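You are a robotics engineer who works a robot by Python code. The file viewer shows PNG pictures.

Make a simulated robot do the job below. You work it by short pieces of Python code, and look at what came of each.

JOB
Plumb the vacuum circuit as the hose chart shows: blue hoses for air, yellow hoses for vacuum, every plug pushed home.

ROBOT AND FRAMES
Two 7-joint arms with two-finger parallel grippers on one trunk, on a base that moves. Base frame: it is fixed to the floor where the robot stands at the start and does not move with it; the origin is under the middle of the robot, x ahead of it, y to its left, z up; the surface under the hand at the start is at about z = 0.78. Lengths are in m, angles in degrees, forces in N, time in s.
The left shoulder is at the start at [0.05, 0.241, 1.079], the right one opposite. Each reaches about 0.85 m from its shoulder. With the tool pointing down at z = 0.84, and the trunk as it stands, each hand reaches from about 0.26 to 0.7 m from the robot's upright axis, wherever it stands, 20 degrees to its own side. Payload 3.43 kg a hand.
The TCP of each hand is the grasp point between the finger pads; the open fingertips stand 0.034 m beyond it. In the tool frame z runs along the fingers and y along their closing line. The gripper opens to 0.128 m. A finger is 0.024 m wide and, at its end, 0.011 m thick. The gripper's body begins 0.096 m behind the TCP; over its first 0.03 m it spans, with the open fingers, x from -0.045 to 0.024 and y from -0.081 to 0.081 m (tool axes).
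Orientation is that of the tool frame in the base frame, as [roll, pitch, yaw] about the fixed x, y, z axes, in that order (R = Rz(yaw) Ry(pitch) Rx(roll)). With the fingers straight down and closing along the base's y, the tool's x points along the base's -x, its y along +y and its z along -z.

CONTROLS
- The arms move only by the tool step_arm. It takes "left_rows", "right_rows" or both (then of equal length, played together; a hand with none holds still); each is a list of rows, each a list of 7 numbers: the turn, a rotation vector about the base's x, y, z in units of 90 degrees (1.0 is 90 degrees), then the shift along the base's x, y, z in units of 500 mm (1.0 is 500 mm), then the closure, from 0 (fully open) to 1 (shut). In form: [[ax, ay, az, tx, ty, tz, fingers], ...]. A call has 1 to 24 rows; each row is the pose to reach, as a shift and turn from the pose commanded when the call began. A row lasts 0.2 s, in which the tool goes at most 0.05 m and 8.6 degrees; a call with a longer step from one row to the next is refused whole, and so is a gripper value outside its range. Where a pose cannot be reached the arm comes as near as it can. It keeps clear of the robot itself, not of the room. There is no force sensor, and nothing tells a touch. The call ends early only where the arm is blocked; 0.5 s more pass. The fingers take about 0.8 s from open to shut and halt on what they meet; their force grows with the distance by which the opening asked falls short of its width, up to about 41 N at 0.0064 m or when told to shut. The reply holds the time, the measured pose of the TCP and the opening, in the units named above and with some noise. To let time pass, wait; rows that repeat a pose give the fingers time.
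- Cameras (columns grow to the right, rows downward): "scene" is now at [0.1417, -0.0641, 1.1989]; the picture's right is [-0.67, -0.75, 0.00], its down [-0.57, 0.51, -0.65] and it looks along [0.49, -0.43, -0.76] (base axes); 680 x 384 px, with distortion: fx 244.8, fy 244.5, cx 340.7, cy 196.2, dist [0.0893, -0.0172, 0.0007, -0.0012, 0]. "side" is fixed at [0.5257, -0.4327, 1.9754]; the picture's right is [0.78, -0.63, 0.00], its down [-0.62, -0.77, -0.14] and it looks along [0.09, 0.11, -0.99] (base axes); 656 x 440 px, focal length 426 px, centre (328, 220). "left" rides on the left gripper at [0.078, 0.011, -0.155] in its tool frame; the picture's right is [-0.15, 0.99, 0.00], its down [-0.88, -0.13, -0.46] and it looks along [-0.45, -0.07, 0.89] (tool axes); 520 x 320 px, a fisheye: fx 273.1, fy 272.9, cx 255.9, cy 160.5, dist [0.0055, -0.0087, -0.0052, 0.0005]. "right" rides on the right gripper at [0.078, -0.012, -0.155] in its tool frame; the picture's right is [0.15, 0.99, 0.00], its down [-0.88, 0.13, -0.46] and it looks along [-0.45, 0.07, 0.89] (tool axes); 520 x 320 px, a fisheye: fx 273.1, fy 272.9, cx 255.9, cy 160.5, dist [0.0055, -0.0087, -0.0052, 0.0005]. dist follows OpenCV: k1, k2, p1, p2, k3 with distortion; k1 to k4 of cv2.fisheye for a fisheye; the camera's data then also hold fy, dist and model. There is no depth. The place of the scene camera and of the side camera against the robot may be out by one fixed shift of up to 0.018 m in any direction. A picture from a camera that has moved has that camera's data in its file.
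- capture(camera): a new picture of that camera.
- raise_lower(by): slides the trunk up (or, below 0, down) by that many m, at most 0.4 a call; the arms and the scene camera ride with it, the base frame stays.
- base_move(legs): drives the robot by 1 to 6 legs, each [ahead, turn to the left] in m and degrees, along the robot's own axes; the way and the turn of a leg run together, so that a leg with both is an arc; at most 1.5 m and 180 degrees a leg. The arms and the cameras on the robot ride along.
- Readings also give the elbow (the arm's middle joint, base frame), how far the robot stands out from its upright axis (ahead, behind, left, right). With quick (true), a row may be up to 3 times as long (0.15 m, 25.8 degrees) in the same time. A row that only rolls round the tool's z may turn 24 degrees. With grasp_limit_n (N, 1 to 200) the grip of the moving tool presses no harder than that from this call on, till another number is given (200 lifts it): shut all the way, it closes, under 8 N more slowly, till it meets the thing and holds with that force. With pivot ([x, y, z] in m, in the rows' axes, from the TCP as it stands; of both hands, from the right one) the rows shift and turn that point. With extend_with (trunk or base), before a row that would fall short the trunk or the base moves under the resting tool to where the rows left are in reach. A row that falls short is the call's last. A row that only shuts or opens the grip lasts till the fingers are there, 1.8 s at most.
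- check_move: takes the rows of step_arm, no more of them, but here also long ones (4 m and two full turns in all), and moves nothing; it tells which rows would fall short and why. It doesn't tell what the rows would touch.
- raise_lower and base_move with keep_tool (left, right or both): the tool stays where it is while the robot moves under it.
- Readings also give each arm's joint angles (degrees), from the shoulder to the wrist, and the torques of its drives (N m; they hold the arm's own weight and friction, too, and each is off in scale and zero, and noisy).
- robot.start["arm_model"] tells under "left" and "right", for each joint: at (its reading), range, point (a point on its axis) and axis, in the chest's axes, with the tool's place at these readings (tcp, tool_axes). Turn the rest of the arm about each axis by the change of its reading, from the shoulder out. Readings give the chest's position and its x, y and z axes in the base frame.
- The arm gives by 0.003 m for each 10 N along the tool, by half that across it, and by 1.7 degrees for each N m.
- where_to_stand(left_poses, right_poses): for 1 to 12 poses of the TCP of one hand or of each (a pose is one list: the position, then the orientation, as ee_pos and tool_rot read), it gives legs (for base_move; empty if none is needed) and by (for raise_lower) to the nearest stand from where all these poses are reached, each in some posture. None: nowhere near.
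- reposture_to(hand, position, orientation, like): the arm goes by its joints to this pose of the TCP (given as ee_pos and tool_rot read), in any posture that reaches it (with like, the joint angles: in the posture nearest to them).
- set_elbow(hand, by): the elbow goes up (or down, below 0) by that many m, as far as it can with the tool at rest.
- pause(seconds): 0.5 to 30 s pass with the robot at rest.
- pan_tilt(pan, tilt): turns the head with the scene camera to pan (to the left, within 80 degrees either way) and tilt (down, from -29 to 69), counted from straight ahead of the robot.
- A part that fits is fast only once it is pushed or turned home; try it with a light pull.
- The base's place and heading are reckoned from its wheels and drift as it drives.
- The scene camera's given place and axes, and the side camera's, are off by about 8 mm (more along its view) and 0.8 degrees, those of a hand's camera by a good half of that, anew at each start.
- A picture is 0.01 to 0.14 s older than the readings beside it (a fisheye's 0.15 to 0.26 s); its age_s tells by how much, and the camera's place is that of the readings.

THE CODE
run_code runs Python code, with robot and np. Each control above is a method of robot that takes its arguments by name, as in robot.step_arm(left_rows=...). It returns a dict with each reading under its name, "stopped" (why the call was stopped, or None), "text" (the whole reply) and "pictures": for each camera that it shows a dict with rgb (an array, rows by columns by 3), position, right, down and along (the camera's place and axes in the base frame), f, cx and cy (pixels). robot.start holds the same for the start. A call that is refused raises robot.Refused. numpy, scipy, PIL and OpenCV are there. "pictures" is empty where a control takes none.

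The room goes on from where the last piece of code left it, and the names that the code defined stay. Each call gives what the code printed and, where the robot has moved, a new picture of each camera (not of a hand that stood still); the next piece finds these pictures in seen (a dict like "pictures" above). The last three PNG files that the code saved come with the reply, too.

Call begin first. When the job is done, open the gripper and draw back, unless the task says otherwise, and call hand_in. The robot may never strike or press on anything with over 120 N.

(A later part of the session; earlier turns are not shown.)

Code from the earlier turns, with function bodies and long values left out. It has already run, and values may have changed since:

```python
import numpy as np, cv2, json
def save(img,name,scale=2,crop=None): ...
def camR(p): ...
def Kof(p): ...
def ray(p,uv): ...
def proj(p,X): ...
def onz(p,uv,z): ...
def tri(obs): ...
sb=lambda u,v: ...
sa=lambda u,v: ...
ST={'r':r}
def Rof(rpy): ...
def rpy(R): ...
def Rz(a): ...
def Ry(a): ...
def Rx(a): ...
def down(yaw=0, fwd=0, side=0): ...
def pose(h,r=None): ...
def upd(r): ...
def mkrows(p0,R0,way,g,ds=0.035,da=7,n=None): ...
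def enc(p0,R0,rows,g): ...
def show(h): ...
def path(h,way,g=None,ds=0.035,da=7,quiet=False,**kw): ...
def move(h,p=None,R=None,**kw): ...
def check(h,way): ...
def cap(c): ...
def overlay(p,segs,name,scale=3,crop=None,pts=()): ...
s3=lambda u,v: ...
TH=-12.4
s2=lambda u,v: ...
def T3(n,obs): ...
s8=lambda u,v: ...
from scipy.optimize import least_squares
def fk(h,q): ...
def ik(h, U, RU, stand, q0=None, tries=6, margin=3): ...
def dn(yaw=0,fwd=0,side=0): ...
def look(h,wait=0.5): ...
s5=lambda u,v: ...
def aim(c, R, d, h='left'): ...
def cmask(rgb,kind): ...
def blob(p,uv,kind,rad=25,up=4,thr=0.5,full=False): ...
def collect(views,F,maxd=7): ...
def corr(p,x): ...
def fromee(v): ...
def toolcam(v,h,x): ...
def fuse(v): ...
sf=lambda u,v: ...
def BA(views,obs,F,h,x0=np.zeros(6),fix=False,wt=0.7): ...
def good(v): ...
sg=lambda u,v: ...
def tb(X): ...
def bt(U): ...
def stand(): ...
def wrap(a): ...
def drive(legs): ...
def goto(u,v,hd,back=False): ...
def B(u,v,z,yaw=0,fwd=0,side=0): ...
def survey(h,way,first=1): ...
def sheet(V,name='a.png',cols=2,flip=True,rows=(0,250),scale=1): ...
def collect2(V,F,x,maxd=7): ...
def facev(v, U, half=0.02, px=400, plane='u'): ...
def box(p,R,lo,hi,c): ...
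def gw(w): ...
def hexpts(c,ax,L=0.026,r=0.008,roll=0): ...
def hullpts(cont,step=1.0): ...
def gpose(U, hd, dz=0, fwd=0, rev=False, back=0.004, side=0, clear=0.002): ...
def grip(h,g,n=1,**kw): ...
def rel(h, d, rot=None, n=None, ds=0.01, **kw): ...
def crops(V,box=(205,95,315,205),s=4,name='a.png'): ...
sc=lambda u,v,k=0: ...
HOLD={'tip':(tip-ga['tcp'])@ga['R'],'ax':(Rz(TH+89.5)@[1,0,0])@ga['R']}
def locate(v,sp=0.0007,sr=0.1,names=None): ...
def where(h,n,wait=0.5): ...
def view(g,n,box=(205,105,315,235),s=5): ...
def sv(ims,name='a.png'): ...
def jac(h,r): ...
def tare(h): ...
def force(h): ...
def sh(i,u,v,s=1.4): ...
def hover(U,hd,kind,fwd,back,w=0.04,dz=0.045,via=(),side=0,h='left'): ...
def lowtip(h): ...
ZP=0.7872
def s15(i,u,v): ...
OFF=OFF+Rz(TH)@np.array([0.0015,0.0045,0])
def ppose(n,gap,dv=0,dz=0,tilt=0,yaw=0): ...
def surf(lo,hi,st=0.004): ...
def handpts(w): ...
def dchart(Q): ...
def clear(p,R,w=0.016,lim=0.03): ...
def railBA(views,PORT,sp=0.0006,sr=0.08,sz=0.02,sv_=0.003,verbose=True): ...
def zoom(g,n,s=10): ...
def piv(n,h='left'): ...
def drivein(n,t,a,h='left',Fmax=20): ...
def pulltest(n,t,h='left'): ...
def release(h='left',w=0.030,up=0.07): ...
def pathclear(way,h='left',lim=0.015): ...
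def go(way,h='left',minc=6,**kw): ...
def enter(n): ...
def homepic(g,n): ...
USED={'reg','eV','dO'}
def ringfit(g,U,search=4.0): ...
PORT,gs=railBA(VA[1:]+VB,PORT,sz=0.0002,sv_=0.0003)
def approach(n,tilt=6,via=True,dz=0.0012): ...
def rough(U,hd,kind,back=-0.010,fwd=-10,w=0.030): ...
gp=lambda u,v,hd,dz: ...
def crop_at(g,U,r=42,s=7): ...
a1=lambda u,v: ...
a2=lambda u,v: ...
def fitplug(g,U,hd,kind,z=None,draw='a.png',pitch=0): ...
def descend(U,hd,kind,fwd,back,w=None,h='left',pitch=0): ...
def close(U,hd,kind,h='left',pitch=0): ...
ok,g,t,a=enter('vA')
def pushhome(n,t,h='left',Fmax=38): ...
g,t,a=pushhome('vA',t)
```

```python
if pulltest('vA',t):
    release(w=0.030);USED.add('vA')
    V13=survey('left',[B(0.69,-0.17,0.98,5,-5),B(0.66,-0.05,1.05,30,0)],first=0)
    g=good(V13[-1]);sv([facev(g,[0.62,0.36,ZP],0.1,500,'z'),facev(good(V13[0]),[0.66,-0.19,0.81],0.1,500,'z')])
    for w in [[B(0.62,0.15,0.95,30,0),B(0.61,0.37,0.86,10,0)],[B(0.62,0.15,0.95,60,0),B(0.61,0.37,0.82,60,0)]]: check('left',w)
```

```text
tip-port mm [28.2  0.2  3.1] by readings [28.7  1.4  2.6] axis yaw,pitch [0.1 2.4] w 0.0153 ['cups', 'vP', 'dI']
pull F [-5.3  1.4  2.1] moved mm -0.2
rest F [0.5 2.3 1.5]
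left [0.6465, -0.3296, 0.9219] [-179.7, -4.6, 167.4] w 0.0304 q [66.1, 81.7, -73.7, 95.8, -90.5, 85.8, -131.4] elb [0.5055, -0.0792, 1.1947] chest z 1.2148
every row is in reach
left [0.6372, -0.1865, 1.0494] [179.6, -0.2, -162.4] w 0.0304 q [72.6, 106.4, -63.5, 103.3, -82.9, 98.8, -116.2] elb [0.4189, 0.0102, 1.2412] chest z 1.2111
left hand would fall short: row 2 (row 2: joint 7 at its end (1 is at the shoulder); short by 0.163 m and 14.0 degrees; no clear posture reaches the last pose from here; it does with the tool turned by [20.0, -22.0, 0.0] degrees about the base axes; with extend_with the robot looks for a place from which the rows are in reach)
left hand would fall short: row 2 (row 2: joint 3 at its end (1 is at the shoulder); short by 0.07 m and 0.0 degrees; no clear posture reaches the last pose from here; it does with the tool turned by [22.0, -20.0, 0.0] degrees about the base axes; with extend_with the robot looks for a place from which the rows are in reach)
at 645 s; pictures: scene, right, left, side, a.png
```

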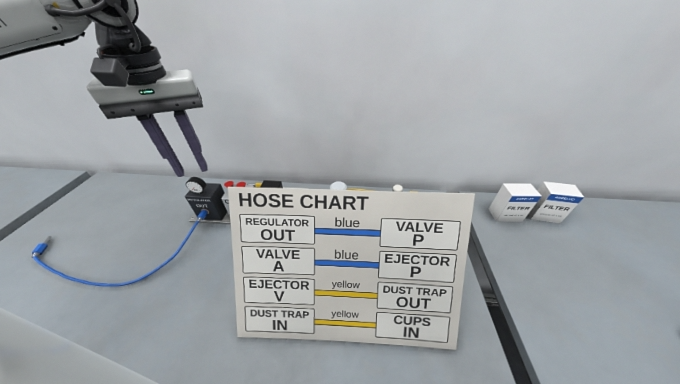

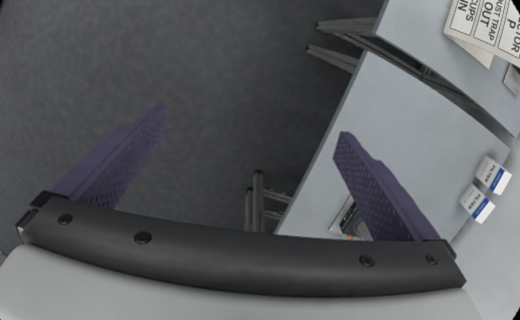

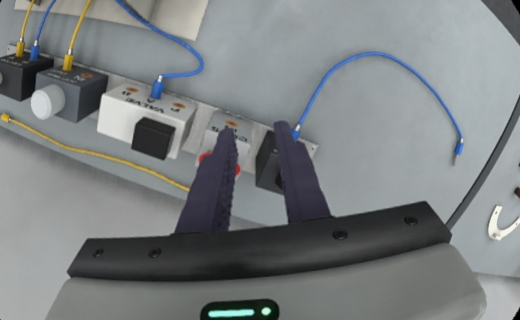

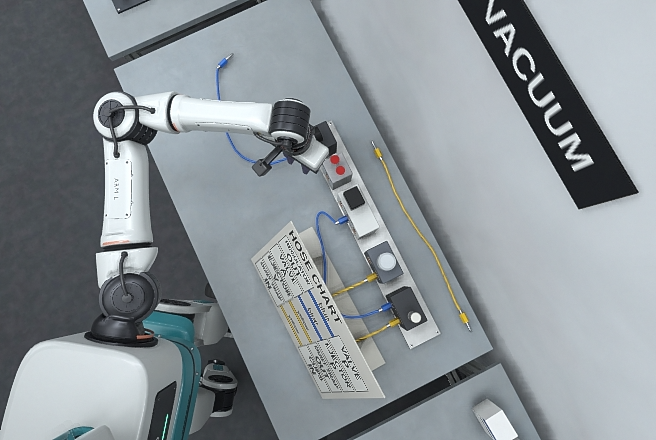

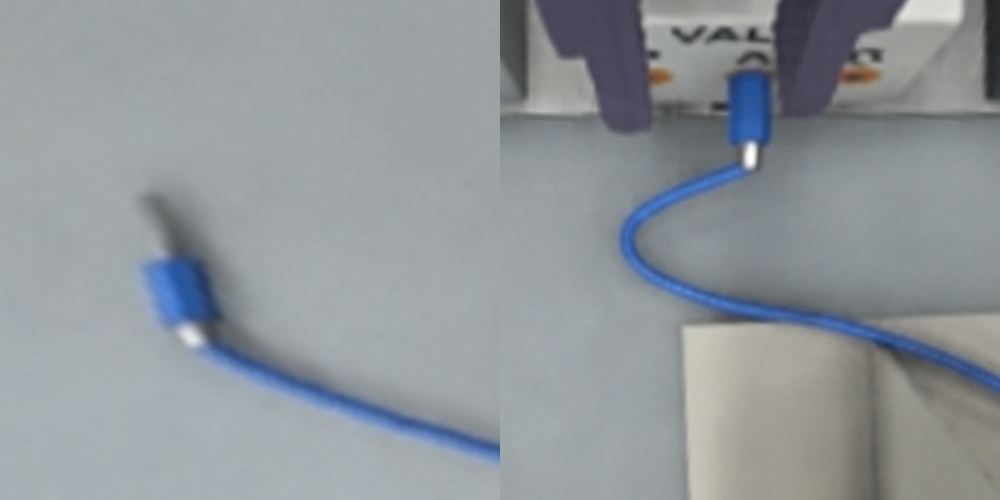

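```python
if go([B(0.62,-0.06,1.12,25,10),B(0.56,-0.18,1.2,15,10)],quiet=True):
    r=goto(0.10,-0.15,-25,back=True);show('left');robot.pan_tilt(pan=35,tilt=48)
```

```text
least clearance mm {}
every row is in reach
stand [  0.0969  -0.151  -23.2   ] [0.346, 0.28, 0.577, 0.606]
left [0.5198, 0.0085, 1.1997] [-179.8, 10.2, -165.5] w 0.0304 q [30.6, 122.3, 1.6, 123.6, -56.6, 98.4, -102.4] elb [0.3431, 0.254, 1.3631] chest z 1.21
at 655 s; pictures: scene, right, left, side
```

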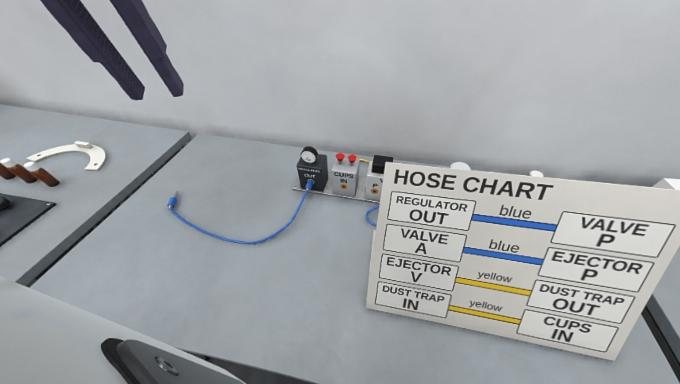

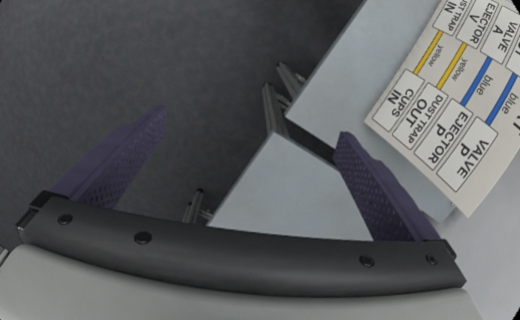

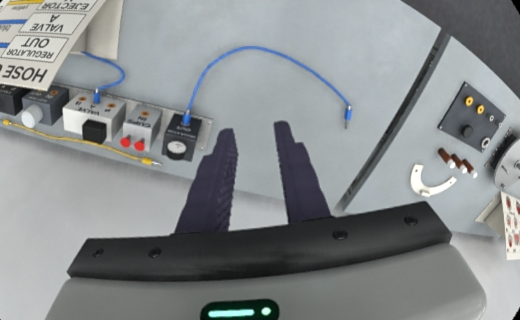

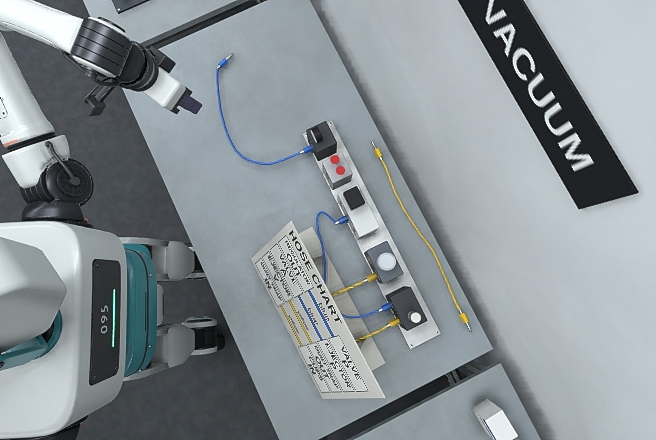

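```python
def reframe(views,search=7):
    global OFF,TH
    gs=[good(v) for v in views];obs=[(i,n,ringfit(g,PORT[n],search)) for i,g in enumerate(gs) for n in PORT];obs=[o for o in obs if o[2] is not None]
    c0=np.array([0.725,-0.19,0])
    def f(z):
        vs=[corr(g,d) for g,d in zip(gs,z[4:].reshape(-1,6))]
        return np.r_[np.concatenate([proj(vs[i],bt(Rz(np.degrees(z[2]))@(PORT[n]-c0)+c0+[z[0],z[1],z[3]]))-c for i,n,c in obs])/0.15,(z[4:].reshape(-1,6)/([0.0006]*3+[0.0014]*3)).ravel(),z[:4]/[0.02,0.02,0.02,0.0005]]
    s=least_squares(f,np.zeros(4+6*len(gs)),x_scale=0.001,loss='soft_l1',f_scale=2);z=s.x
    print('n',len(obs),[(i,n) for i,n,c in obs],'rms',(np.sqrt(np.mean(s.fun[:2*len(obs)]**2))*0.15).round(2),'shift mm',(z[[0,1,3]]*1000).round(1),'yaw',np.degrees(z[2]).round(2))
    X=bt(c0+[z[0],z[1],0]);TH=TH+np.degrees(z[2]);OFF=X-Rz(TH)@c0
way=[B(0.60,0.0,1.0,10,10),B(0.63,-0.02,0.92,5,12),B(0.64,0.06,0.90,5,15)]
if pathclear(way)>10:
    V14=survey('left',way,first=1);reframe(V14);reframe(V14,4)
U,hd=hover((0.604,0.388,ZP),17,'blue',-7,0.009,via=[B(0.61,0.2,0.93,20,0)])
```

```text
least clearance mm {}
every row is in reach
left [0.641, -0.075, 0.8996] [179.9, 14.8, 172.5] w 0.0304 q [-40.3, 123.2, 8.5, 116.7, -100.0, 43.1, -100.4] elb [0.4966, 0.141, 1.3277] chest z 1.21
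n 7 [(0, 'vP'), (0, 'vB'), (0, 'dI'), (1, 'cups'), (1, 'vP'), (1, 'vB'), (1, 'dI')] rms 0.1 shift mm [ 0.5  1.9 -0.3] yaw 0.13
n 7 [(0, 'vP'), (0, 'vB'), (0, 'dI'), (1, 'cups'), (1, 'vP'), (1, 'vB'), (1, 'dI')] rms 0.1 shift mm [-0.   0.  -0.3] yaw 0.0
every row is in reach
left [0.6688, 0.2546, 0.8636] [-179.8, -6.8, -175.5] w 0.0403 q [16.2, 96.6, -51.0, 67.0, -67.2, 68.2, -172.9] elb [0.4261, 0.2535, 1.2338] chest z 1.2111
plug [0.6018 0.3894 0.7872] heading 20.1 rms 0.5 grow -0.31
at 663 s; pictures: scene, left, side, a.png
```

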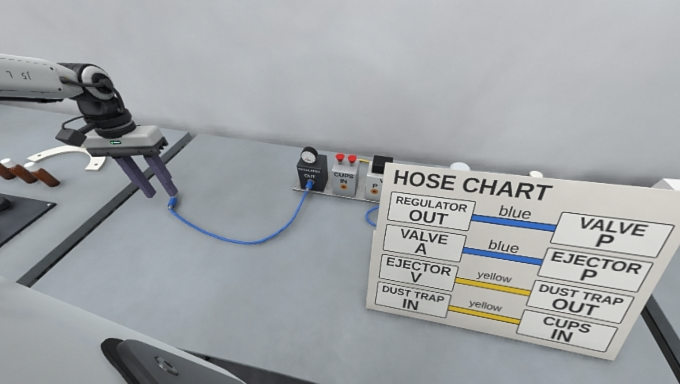

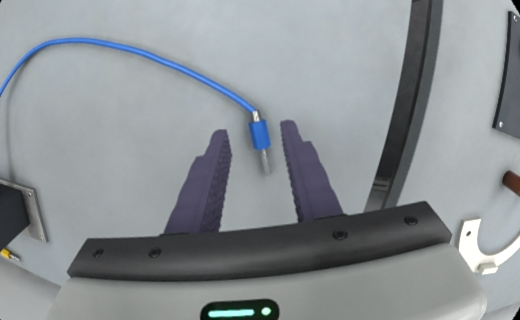

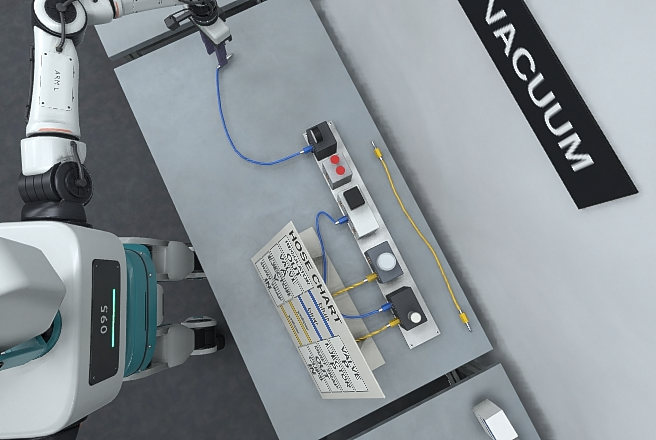

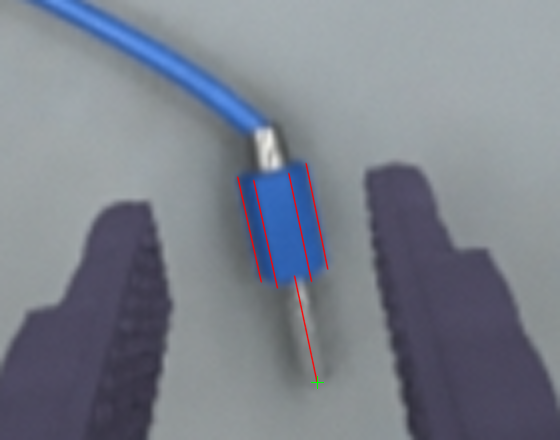

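```python
g1=good(look('left'))
Um=U+0.009*(Rz(hd)@[1,0,0])
if go([B(0.63,0.26,0.865,20,-3)],quiet=True):
    g2=good(look('left'))
    def mdl(g,U,hd,pitch,c):
        z=ZP+0.013*abs(np.sin(np.radians(pitch)));X=bt([U[0],U[1],z]);ax=Rz(TH+hd)@Ry(-pitch)@[1,0,0]
        return [(X+ax*0.0405,c),(X-ax*0.023,c)]
    def tiltcheck(g1,g2,U,hd,kind):
        pts=[]
        for pitch,c in [(0,(0,255,0)),(-10.4,(255,0,0))]:
            U_,h_=fitplug(g1,U,hd,kind,draw=None,pitch=pitch);U2_,h2_=fitplug(g2,U,hd,kind,draw=None,pitch=pitch)
            pts.append((mdl(g1,U_,h_,pitch,c),mdl(g2,U2_,h_,pitch,c)))
        ims=[]
        for k,g in enumerate((g1,g2)):
            u,w=proj(g,bt(U+0.009*(Rz(hd)@[1,0,0]))).round().astype(int)
            ims.append(overlay(g,[],None,6,(u-42,w-42,u+42,w+42),pts=pts[0][k]+pts[1][k]))
        sv(ims)
    tiltcheck(g1,g2,U,hd,'blue')
```

```text
least clearance mm {}
every row is in reach
plug [0.6017 0.3895 0.7872] heading 20.2 rms 0.47 grow -0.28
plug [0.6035 0.3881 0.7872] heading 19.8 rms 0.61 grow -0.36
plug [0.6011 0.3894 0.7895] heading 19.5 rms 0.64 grow -0.22
plug [0.6031 0.3868 0.7895] heading 25.8 rms 0.71 grow -0.32
at 666 s; pictures: scene, left, side, a.png
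```

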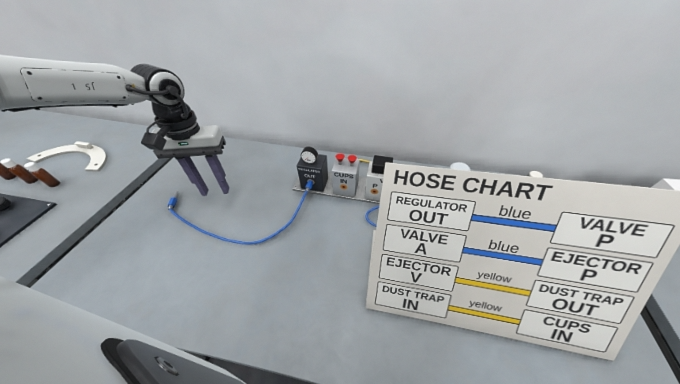

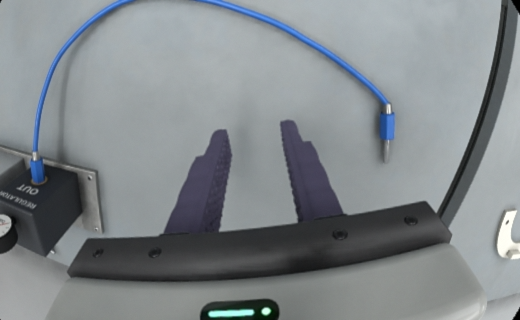

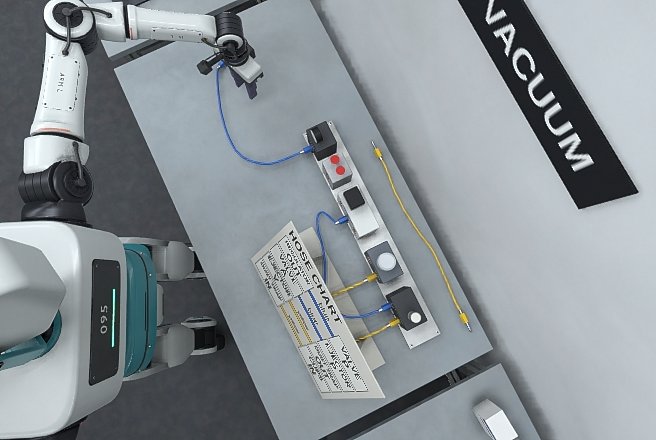

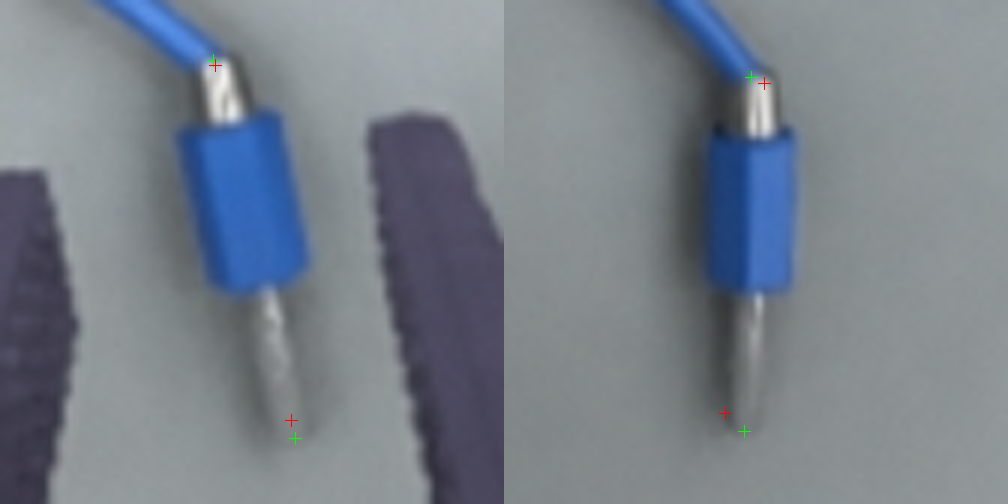

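```python
if go([gpose(U,hd,0.04,-6,back=0.008)],quiet=True):
    U,hd=descend(U,hd,'blue',-6,0.008,w=0.034)
    close(U,hd,'blue')
```

```text
least clearance mm {}
every row is in reach
{}
plug [0.6013 0.3888 0.7872] heading 20.7 rms 0.66 grow -0.08
low tip 0.7815 F [ 0.1  0.  -0.5]
plug [0.6017 0.389  0.7872] heading 20.0 rms 0.61 grow -0.03
centre in tool mm [-8.6  0.5 28.3] axis [-0.994 -0.01  -0.108]
left [0.6682, 0.2575, 0.8464] [-179.8, -6.2, -171.8] w 0.0155 q [14.0, 95.5, -51.3, 66.1, -66.0, 65.3, -170.1] elb [0.4294, 0.2527, 1.2274] chest z 1.2111
at 675 s; pictures: scene, left, side, a.png
```

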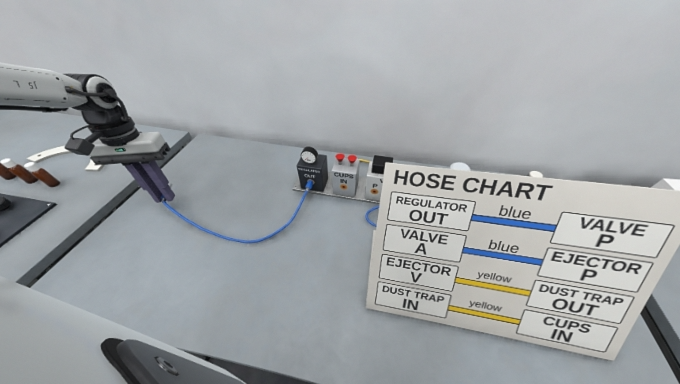

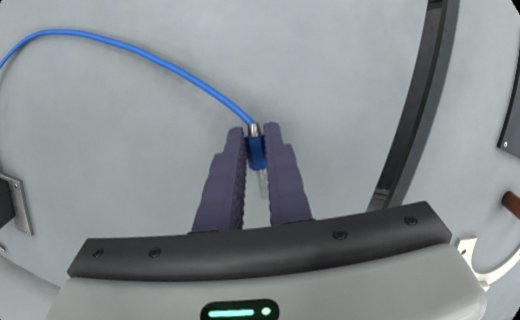

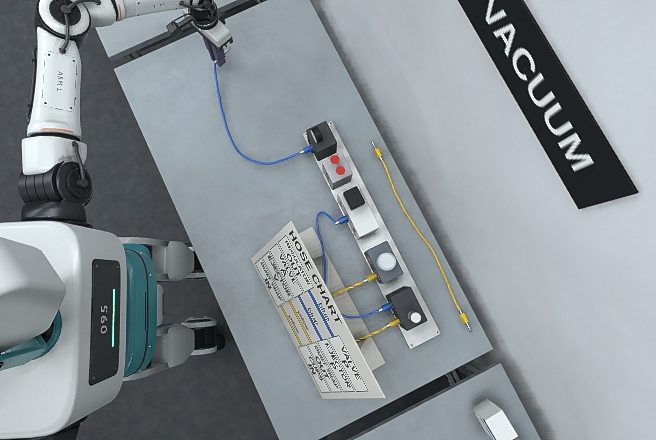

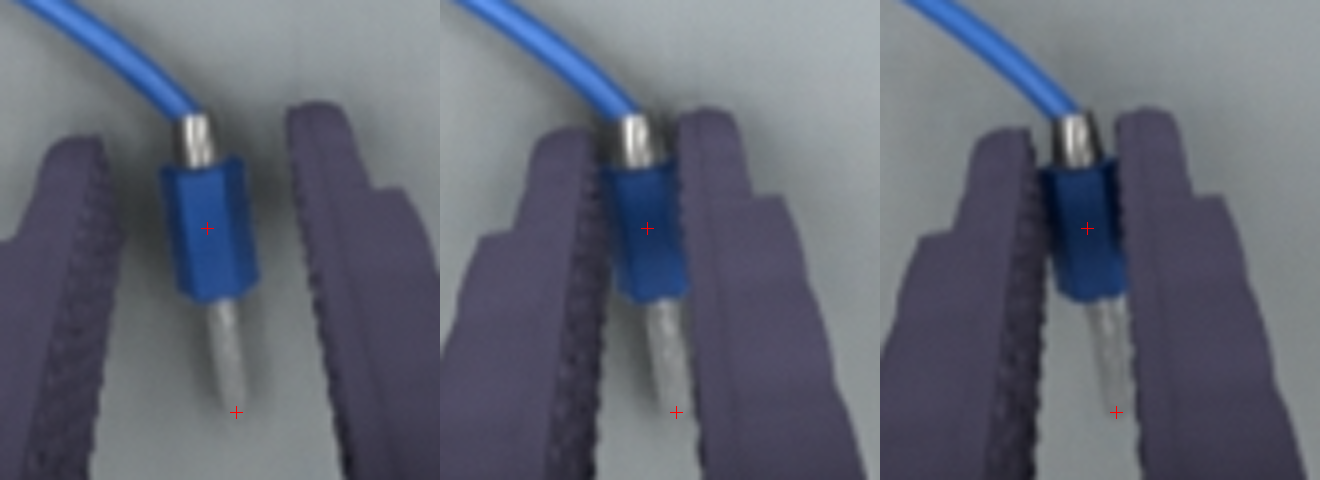

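```python
way=[B(0.58,0.32,0.95,22,-3),B(0.54,0.18,1.10,15,5),B(0.55,0.03,1.13,10,10),B(0.59,-0.06,1.06,5,5),B(0.63,-0.07,0.97,0,0)]
if go(way,ds=0.015,da=4): vb=look('left',1.0)
```

```text
least clearance mm {}
every row is in reach
left [0.6034, -0.1984, 0.9698] [179.7, 0.1, 168.0] w 0.0155 q [-51.3, 138.1, 35.0, 102.4, -65.2, 60.9, -116.3] elb [0.5201, 0.052, 1.3448] chest z 1.2088
at 688 s; pictures: scene, left, side
```

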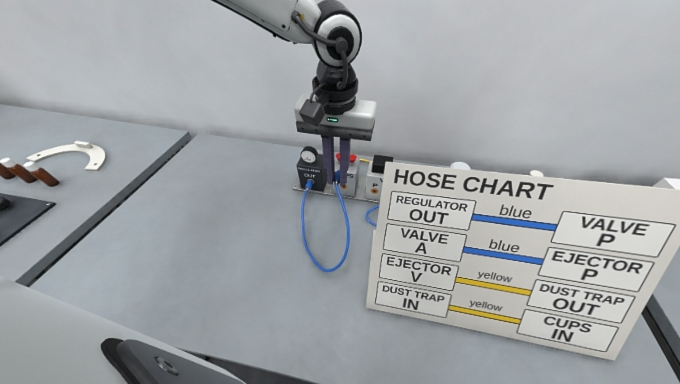

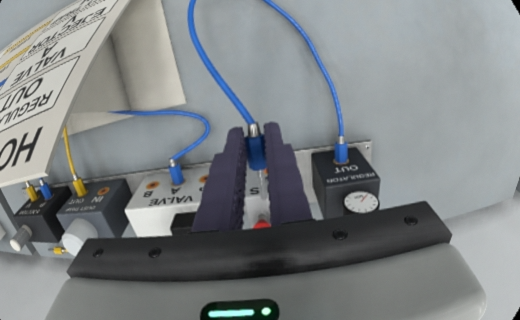

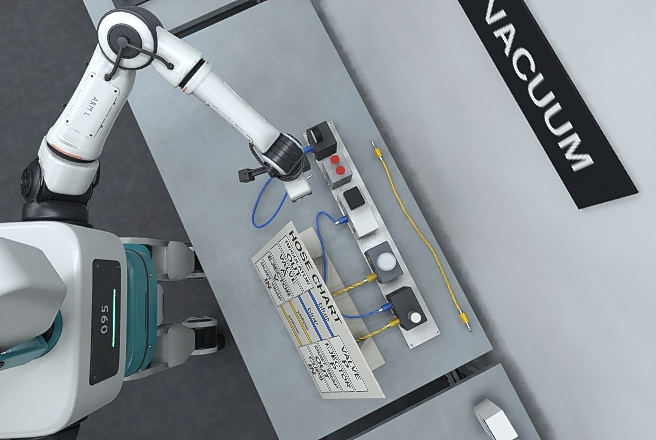

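```python
g,t,a=approach('vP',tilt=3,dz=0.0008);show('left')
```

```text
least clearance mm {'cam-chart': 13.6}
left hand would fall short: row 1, 2, 3 (row 1: joint 1, 2 at its end (1 is at the shoulder); short by 0.033 m and 3.0 degrees; another posture of the arm reaches the last pose; with extend_with the robot looks for a place from which the rows are in reach)
NOT MOVED
left [0.6036, -0.1983, 0.9697] [179.7, 0.1, 168.0] w 0.0155 q [-51.3, 138.1, 35.0, 102.4, -65.3, 60.9, -116.3] elb [0.5209, 0.0537, 1.3495] chest z 1.2087
at 688 s; pictures: scene, side
```

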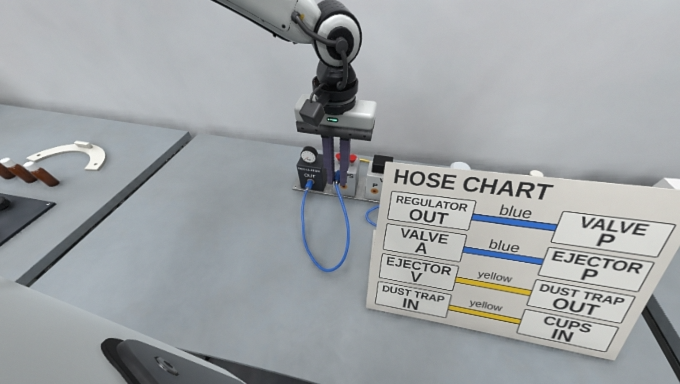

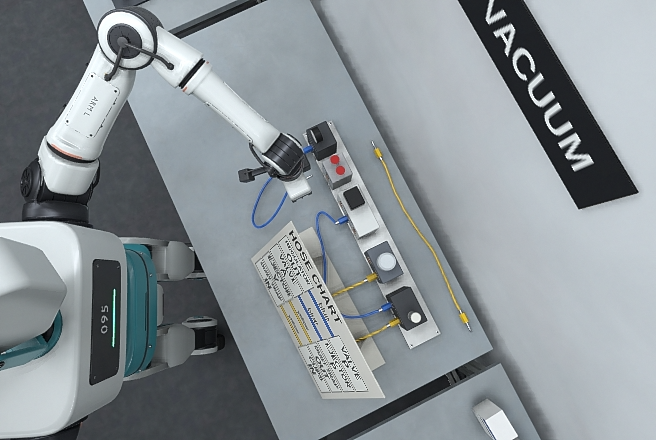

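```python
r=upd(robot.base_move(legs=[[0,-22.0]],keep_tool='left'));print(stand());show('left')
check('left',[ppose('vP',0.012,0,0.07,4),ppose('vP',0.006,0,0,3),ppose('vP',-0.045,0,0,0)])
```

```text
[  0.0965  -0.1475 -44.9343]
left [0.6048, -0.198, 0.9695] [179.7, 0.0, 167.9] w 0.0155 q [10.0, 106.0, -20.9, 121.1, -81.6, 73.4, -109.1] elb [0.5496, 0.0807, 1.2933] chest z 1.2083
every row is in reach
at 694 s; pictures: scene, right, side
```

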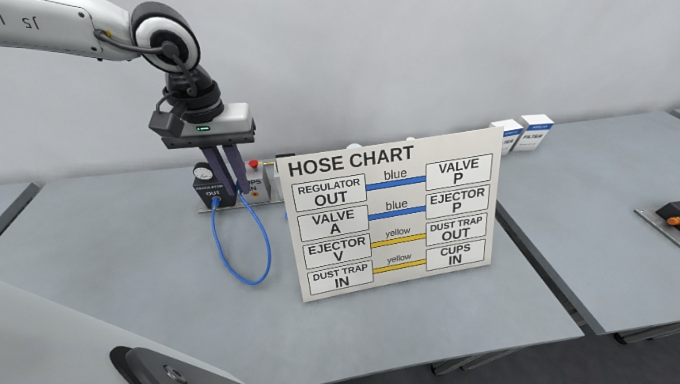

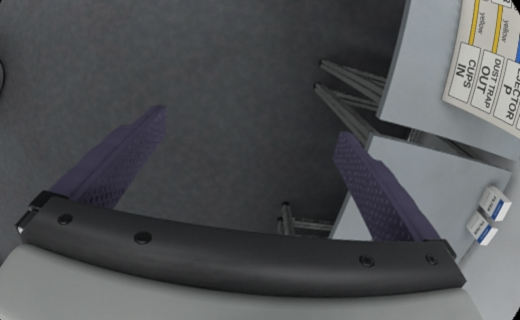

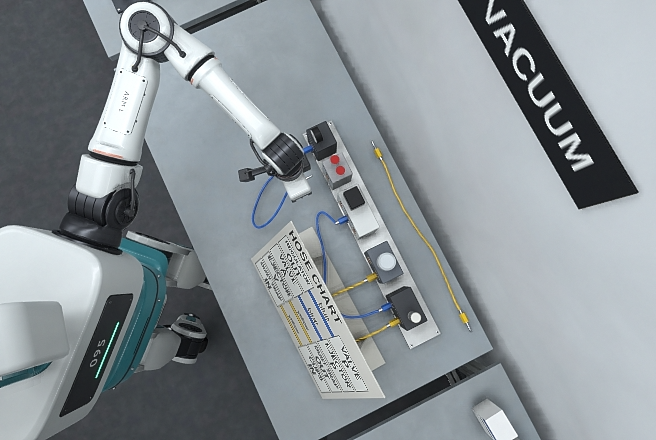

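```python
V15=[look('left')]
if go([ppose('vP',0.014,0.02,0.06,4)],ds=0.01,da=3,quiet=True):
    V15.append(look('left'));reframe(V15)
    g,t,a=approach('vP',tilt=3,via=False,dz=0.0008);show('left')
```

```text
least clearance mm {}
every row is in reach
n 5 [(0, 'vB'), (0, 'dI'), (1, 'cups'), (1, 'vB'), (1, 'dI')] rms 0.07 shift mm [ 0.2 -0.5 -0.5] yaw 0.0
least clearance mm {'cam-chart': 13.6}
every row is in reach
tip-port mm [-4.9 -1.9  1.2] by readings [-5.3 -1.7 -0.3] axis yaw,pitch [-0.2 -3.1] w 0.0155 ['cups', 'vB', 'dI']
tip-port mm [-3.4  1.1  1. ] by readings [-3.6  1.1  0.3] axis yaw,pitch [-0.2 -3.2] w 0.0155 ['cups', 'vB', 'dI']
left [0.6314, -0.2852, 0.8553] [-179.7, -9.5, 167.4] w 0.0155 q [-60.4, 123.5, 21.9, 92.2, -59.9, 53.1, -123.4] elb [0.5958, -0.0772, 1.2826] chest z 1.2105
at 701 s; pictures: scene, left, side, a.png
```

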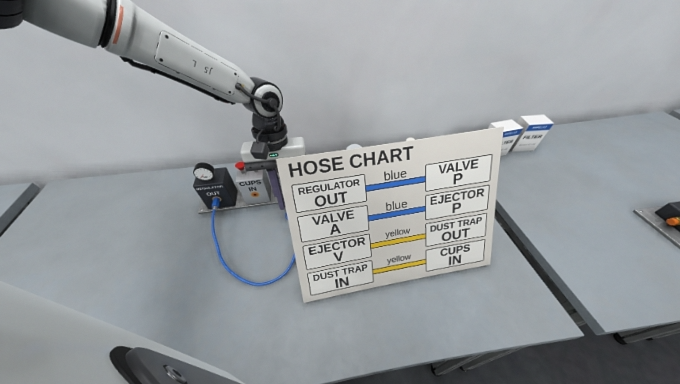

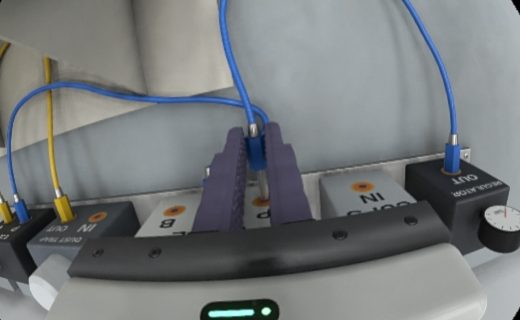

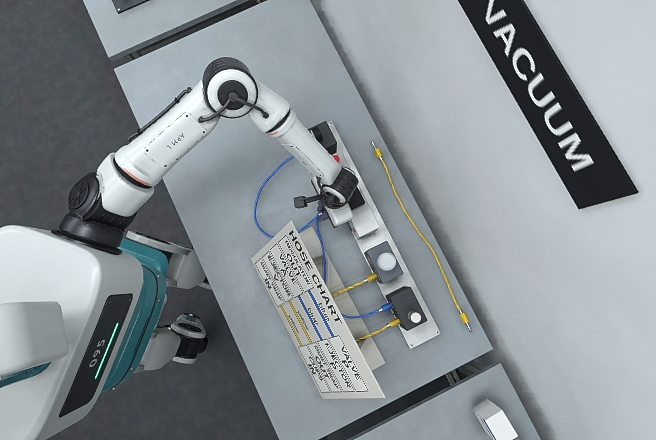

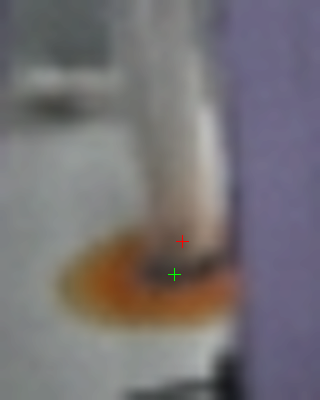

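```python
rel('left',[0,-0.0012,0]);g,t,a=where('left','vP');tare('left')
ok,g,t,a=enter('vP')
if ok:
    g,t,a=drivein('vP',t,a)
    if t[0]<0.027: g,t,a=pushhome('vP',t,Fmax=32)
    homepic(g,'vP');show('left')
```

```text
tip-port mm [-3.7 -0.2  1.2] by readings [-4.1 -0.1 -0. ] axis yaw,pitch [-0.2 -3.2] w 0.0155 ['cups', 'vB', 'dI']
tip [-1.7 -0.4  0.9] F [ 0.2 -0.1  1. ] 3
tip [-0.3  0.3  1.2] F [ 2.1 -0.3  0. ] 3
tip [2.9 0.3 1.8] F [ 1.6 -2.2 -1.8] 3
tip [4.6 0.3 1.8] F [ 1.4 -1.2 -2.1] 3
tip [6.6 0.4 1.9] yaw,pitch [ 0.1 -3.1] F [ 2.6 -1.5 -2.1] w 0.0155 3
tip [8.1 0.5 2. ] yaw,pitch [ 0.  -2.6] F [ 4.1 -0.2 -1.6] w 0.0155 3
tip [11.4  0.4  2. ] yaw,pitch [ 0.2 -1.9] F [ 3.6 -1.3 -1.6] w 0.0155 3
tip [14.7  0.5  1.9] yaw,pitch [ 0.1 -0.5] F [ 4.5 -1.2 -1.6] w 0.0155 3
tip [15.8  0.5  2. ] yaw,pitch [ 0.2 -0.3] F [ 7.3 -1.6 -2.8] w 0.0155 3
tip [16.4  0.5  1.9] yaw,pitch [ 0.1 -0. ] F [ 9.1 -0.2 -1.5] w 0.0155 3
tip [20.4  0.5  2. ] yaw,pitch [0.2 0. ] F [ 8.7 -0.7 -2.5] w 0.0155 3
tip [23.   0.6  1.9] yaw,pitch [ 0.2 -0.1] F [ 9.1  0.1 -0.5] w 0.0155 3
tip [25.5  0.5  2. ] yaw,pitch [ 0.2 -0.1] F [ 9.  -0.3 -0.2] w 0.0155 3
tip [27.2  0.5  2. ] yaw,pitch [ 0.2 -0.3] F [12.2 -0.  -0.7] w 0.0155 3
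tip [27.3  0.5  1.9] yaw,pitch [ 0.1 -0.6] F [16.3  0.8 -2.8] w 0.0155 3
tip [27.3  0.5  1.6] yaw,pitch [ 0.1 -0.9] F [20.2  0.5 -3.4] w 0.0155 3
left [0.6607, -0.2927, 0.8539] [180.0, -7.1, 167.8] w 0.0155 q [-63.4, 125.0, 23.5, 86.0, -58.6, 53.3, -126.6] elb [0.5959, -0.0824, 1.2772] chest z 1.2108
at 720 s; pictures: scene, left, side, b.png, a.png
```

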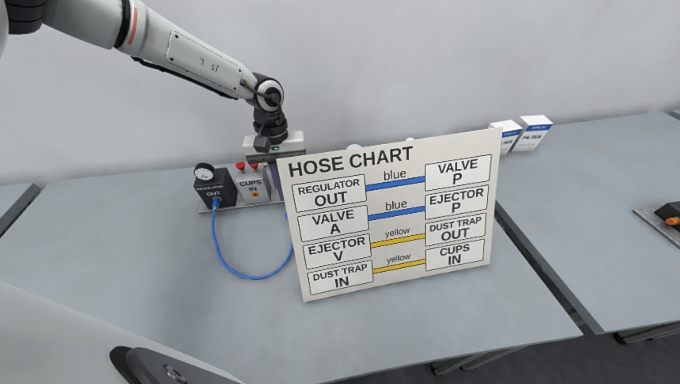

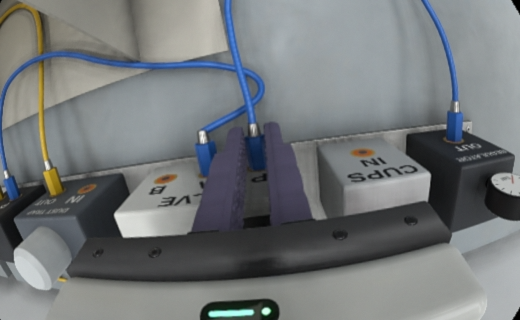

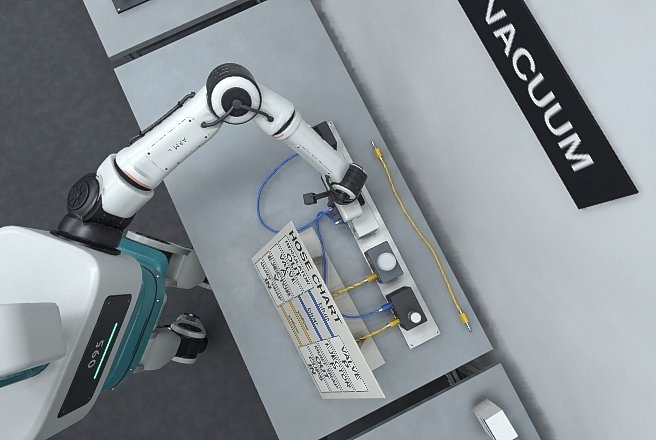

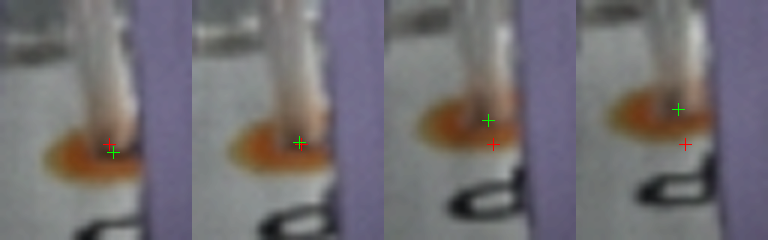

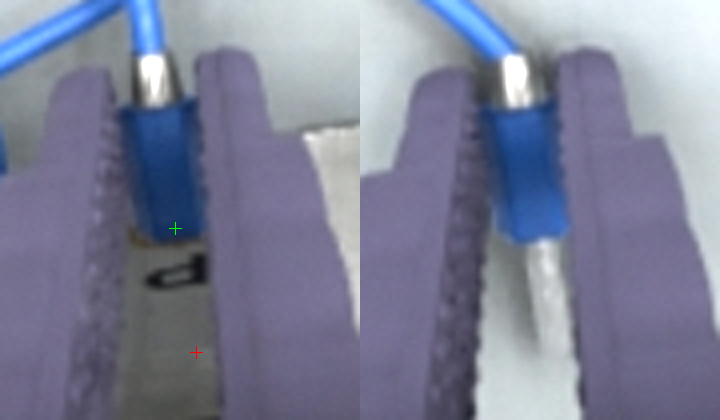

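```python
if pulltest('vP',t):
    release(w=0.027);USED.add('vP')
    if go([B(0.68,-0.10,1.0,10,-3),B(0.64,0.05,1.15,40,0)],ds=0.02):
        o=ik('left',(0.66,0.05,1.15),down(50,0),(*stand(),ST['r']['chest position'][2]),q0=[100,70,-90,100,-80,100,-70],tries=1);print(o)
        p,R=B(0.66,0.05,1.15,50,0)
        r=upd(robot.reposture_to(hand='left',position=[float(x) for x in p],orientation=[float(x) for x in rpy(R)],like=[float(x) for x in o[0][0]]));show('left')
```

```text
tip-port mm [27.   0.6  2. ] by readings [27.6  1.8  0.5] axis yaw,pitch [0.3 1.1] w 0.0155 ['cups', 'vB', 'dI']
pull F [-8.9 -1.6  2.3] moved mm -0.3
rest F [ 2.2 -0.   0.4]
left [0.6569, -0.2914, 0.9229] [-179.9, -5.7, 167.9] w 0.0275 q [-48.0, 122.4, 19.4, 93.5, -61.4, 60.6, -122.0] elb [0.5852, -0.0535, 1.3104] chest z 1.2102
least clearance mm {}
every row is in reach
left [0.637, -0.0827, 1.1489] [179.8, 0.2, -152.7] w 0.0275 q [35.8, 132.1, -32.8, 109.0, -55.5, 89.0, -101.0] elb [0.4369, 0.1408, 1.3788] chest z 1.2079
[(array([ 52., 112., -31., 105., -70., 108., -83.]), array([0.45, 0.25, 1.29]))]
left [0.6579, -0.0875, 1.1488] [179.8, 0.0, -142.2] w 0.0275 q [46.5, 116.8, -30.6, 104.5, -67.2, 103.1, -84.8] elb [0.4855, 0.1488, 1.3151] chest z 1.2098
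at 733 s; pictures: scene, left, side
```

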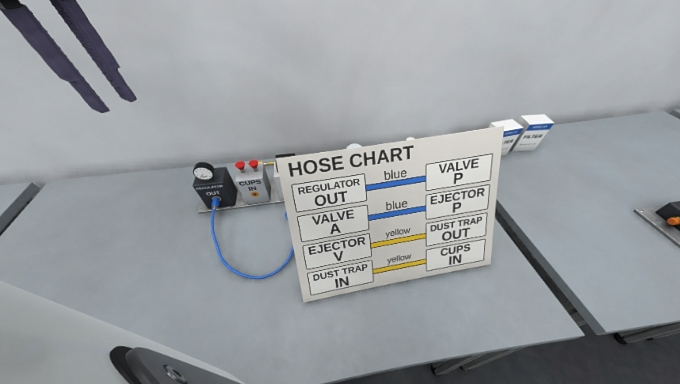

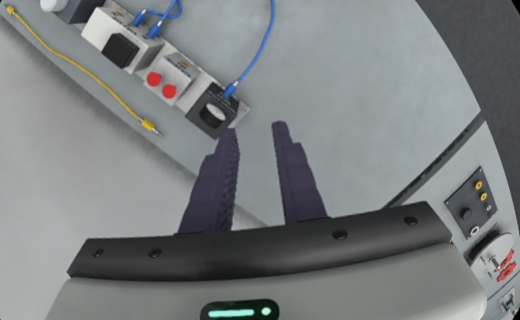

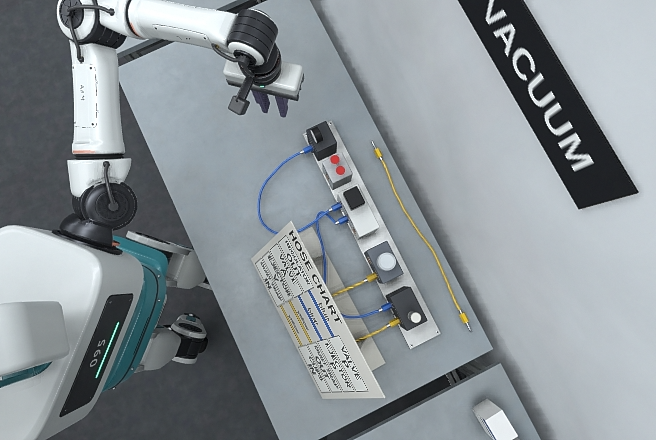

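```python
r=upd(robot.set_elbow(hand='left',by=-0.10));show('left')
g=good(look('left'));U,hd=fitplug(g,(0.892,-0.056),90,'yellow',draw=None)
for side in (-5,-7,-9):
    w=gpose([0.891,-0.058,ZP],90,0,0,back=0.002,side=side,clear=0.001);print(side,tb(w[0]),clear(*w,w=0.03))
way=[B(0.74,-0.02,1.08,75,0,-3),gpose([0.891,-0.058,ZP],90,0.13,0,back=0.002,side=-8),gpose([0.891,-0.058,ZP],90,0.04,0,back=0.002,side=-8),gpose([0.891,-0.058,ZP],90,0,0,back=0.002,side=-8,clear=0.001)]
pathclear(way,lim=0.03);check('left',way)
```

```text
left [0.6591, -0.0874, 1.1491] [179.9, 0.0, -142.2] w 0.0275 q [65.4, 106.7, -38.5, 104.6, -75.2, 114.8, -80.6] elb [0.5118, 0.1427, 1.2566] chest z 1.2092
plug [ 0.8875 -0.0565  0.7872] heading 88.1 rms 0.3 grow -0.02
-5 [ 0.8885 -0.06    0.8161] {'body-wall': 5.2}
-7 [ 0.8874 -0.06    0.8164] {'body-wall': 9.8}
-9 [ 0.8863 -0.06    0.8167] {'body-reg': 29.4, 'body-cups': 26.9, 'body-wall': 14.5}
least clearance mm {'body-wall': 12.1, 'body-cups': 29.2}
every row is in reach
at 735 s; pictures: scene, side
```

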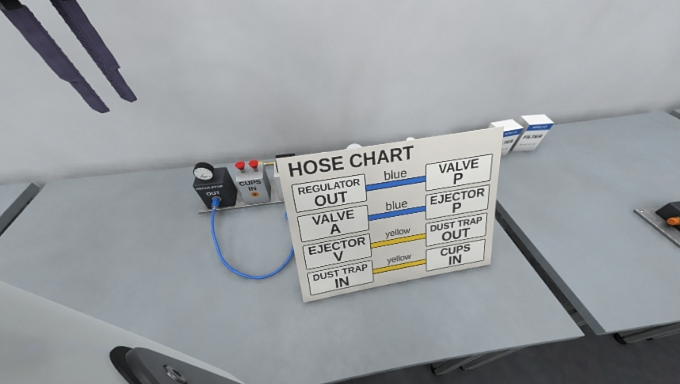

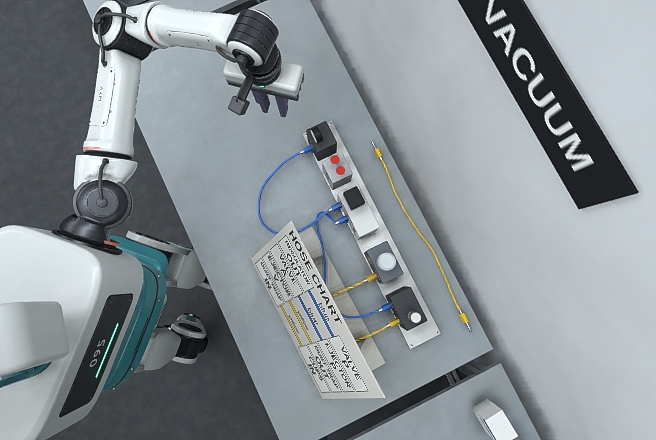

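```python
if go(way[:2],g=gw(0.028),ds=0.02,da=5):
    tare('left');move('left',*way[2],ds=0.008);print(force('left').round(1))
    g=good(look('left'));U,hd=fitplug(g,(0.891,-0.057),90,'yellow')
```

```text
least clearance mm {'body-wall': 12.3}
every row is in reach
left [0.8557, -0.2439, 0.9479] [-171.9, 0.2, -102.2] w 0.0275 q [57.8, 62.9, -39.7, 57.5, -117.8, 92.6, -59.0] elb [0.5962, -0.0432, 1.1383] chest z 1.209
left [0.8558, -0.2428, 0.8577] [-171.9, -0.1, -102.2] w 0.0275 q [49.5, 59.6, -41.0, 51.7, -116.5, 80.5, -60.4] elb [0.5903, -0.048, 1.1106] chest z 1.209
[-0.1  0.5  0.4]
plug [ 0.8892 -0.0567  0.7872] heading 88.0 rms 0.6 grow 0.39
at 742 s; pictures: scene, left, side, a.png
```

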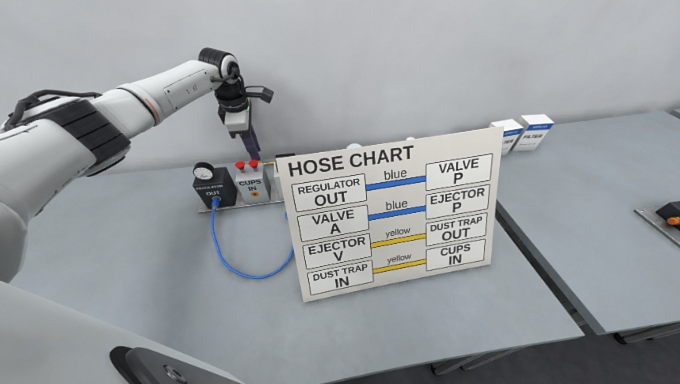

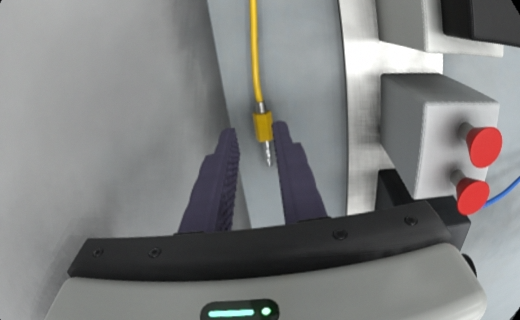

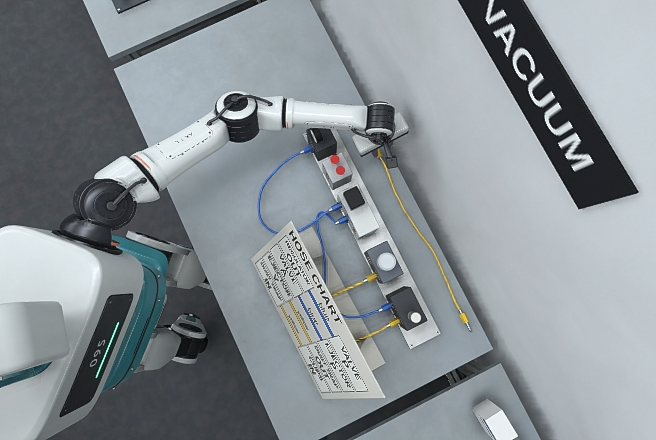

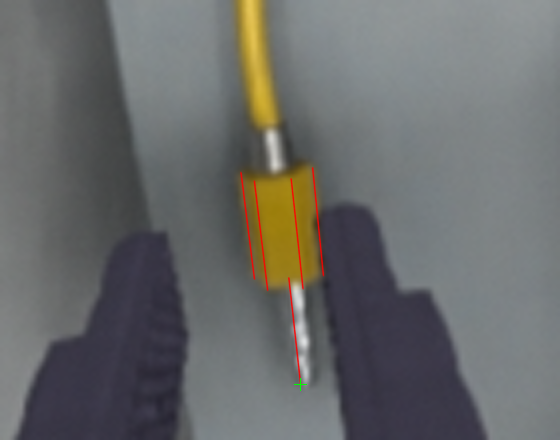

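```python
hd=89
move('left',*gpose(U,hd,0.018,0,back=0.002,side=-8,clear=0.001),ds=0.006,quiet=True)
U,_=fitplug(good(look('left')),U,hd,'yellow',draw=None)
move('left',*gpose(U,hd,0.004,0,back=0.002,side=-8,clear=0.001),ds=0.004,quiet=True);tare('left')
for i in range(5):
    z=lowtip('left');F=force('left');print(round(z,4),F.round(1))
    if z<0.7817 or F[2]<-3: break
    rel('left',[0,0,-0.001])
v0=look('left');g=good(v0);U,h2=fitplug(g,U,hd,'yellow',draw=None);c=(bt(U)-g['tcp'])@g['R'];print('in tool',c*1000)
grip('left',1.0,grasp_limit_n=25);v1=look('left');rel('left',[-0.008,0,0.03],ds=0.006);v2=look('left');print(v1['w'],v2['w'])
crops([v0,v1,v2],(205,95,315,215))
```

```text
plug [ 0.8893 -0.0562  0.7872] heading 90.0 rms 0.71 grow 0.31
0.7841 [0. 0. 0.]
0.7844 [ 0.3  0.2 -0.6]
0.783 [ 0.4  0.2 -0.7]
0.7809 [ 0.4  0.1 -0.8]
plug [ 0.8879 -0.0562  0.7872] heading 89.6 rms 0.74 grow 0.57
in tool [-2.3264  0.8506 29.6206]
0.0156 0.0156
at 751 s; pictures: scene, left, side, a.png
```

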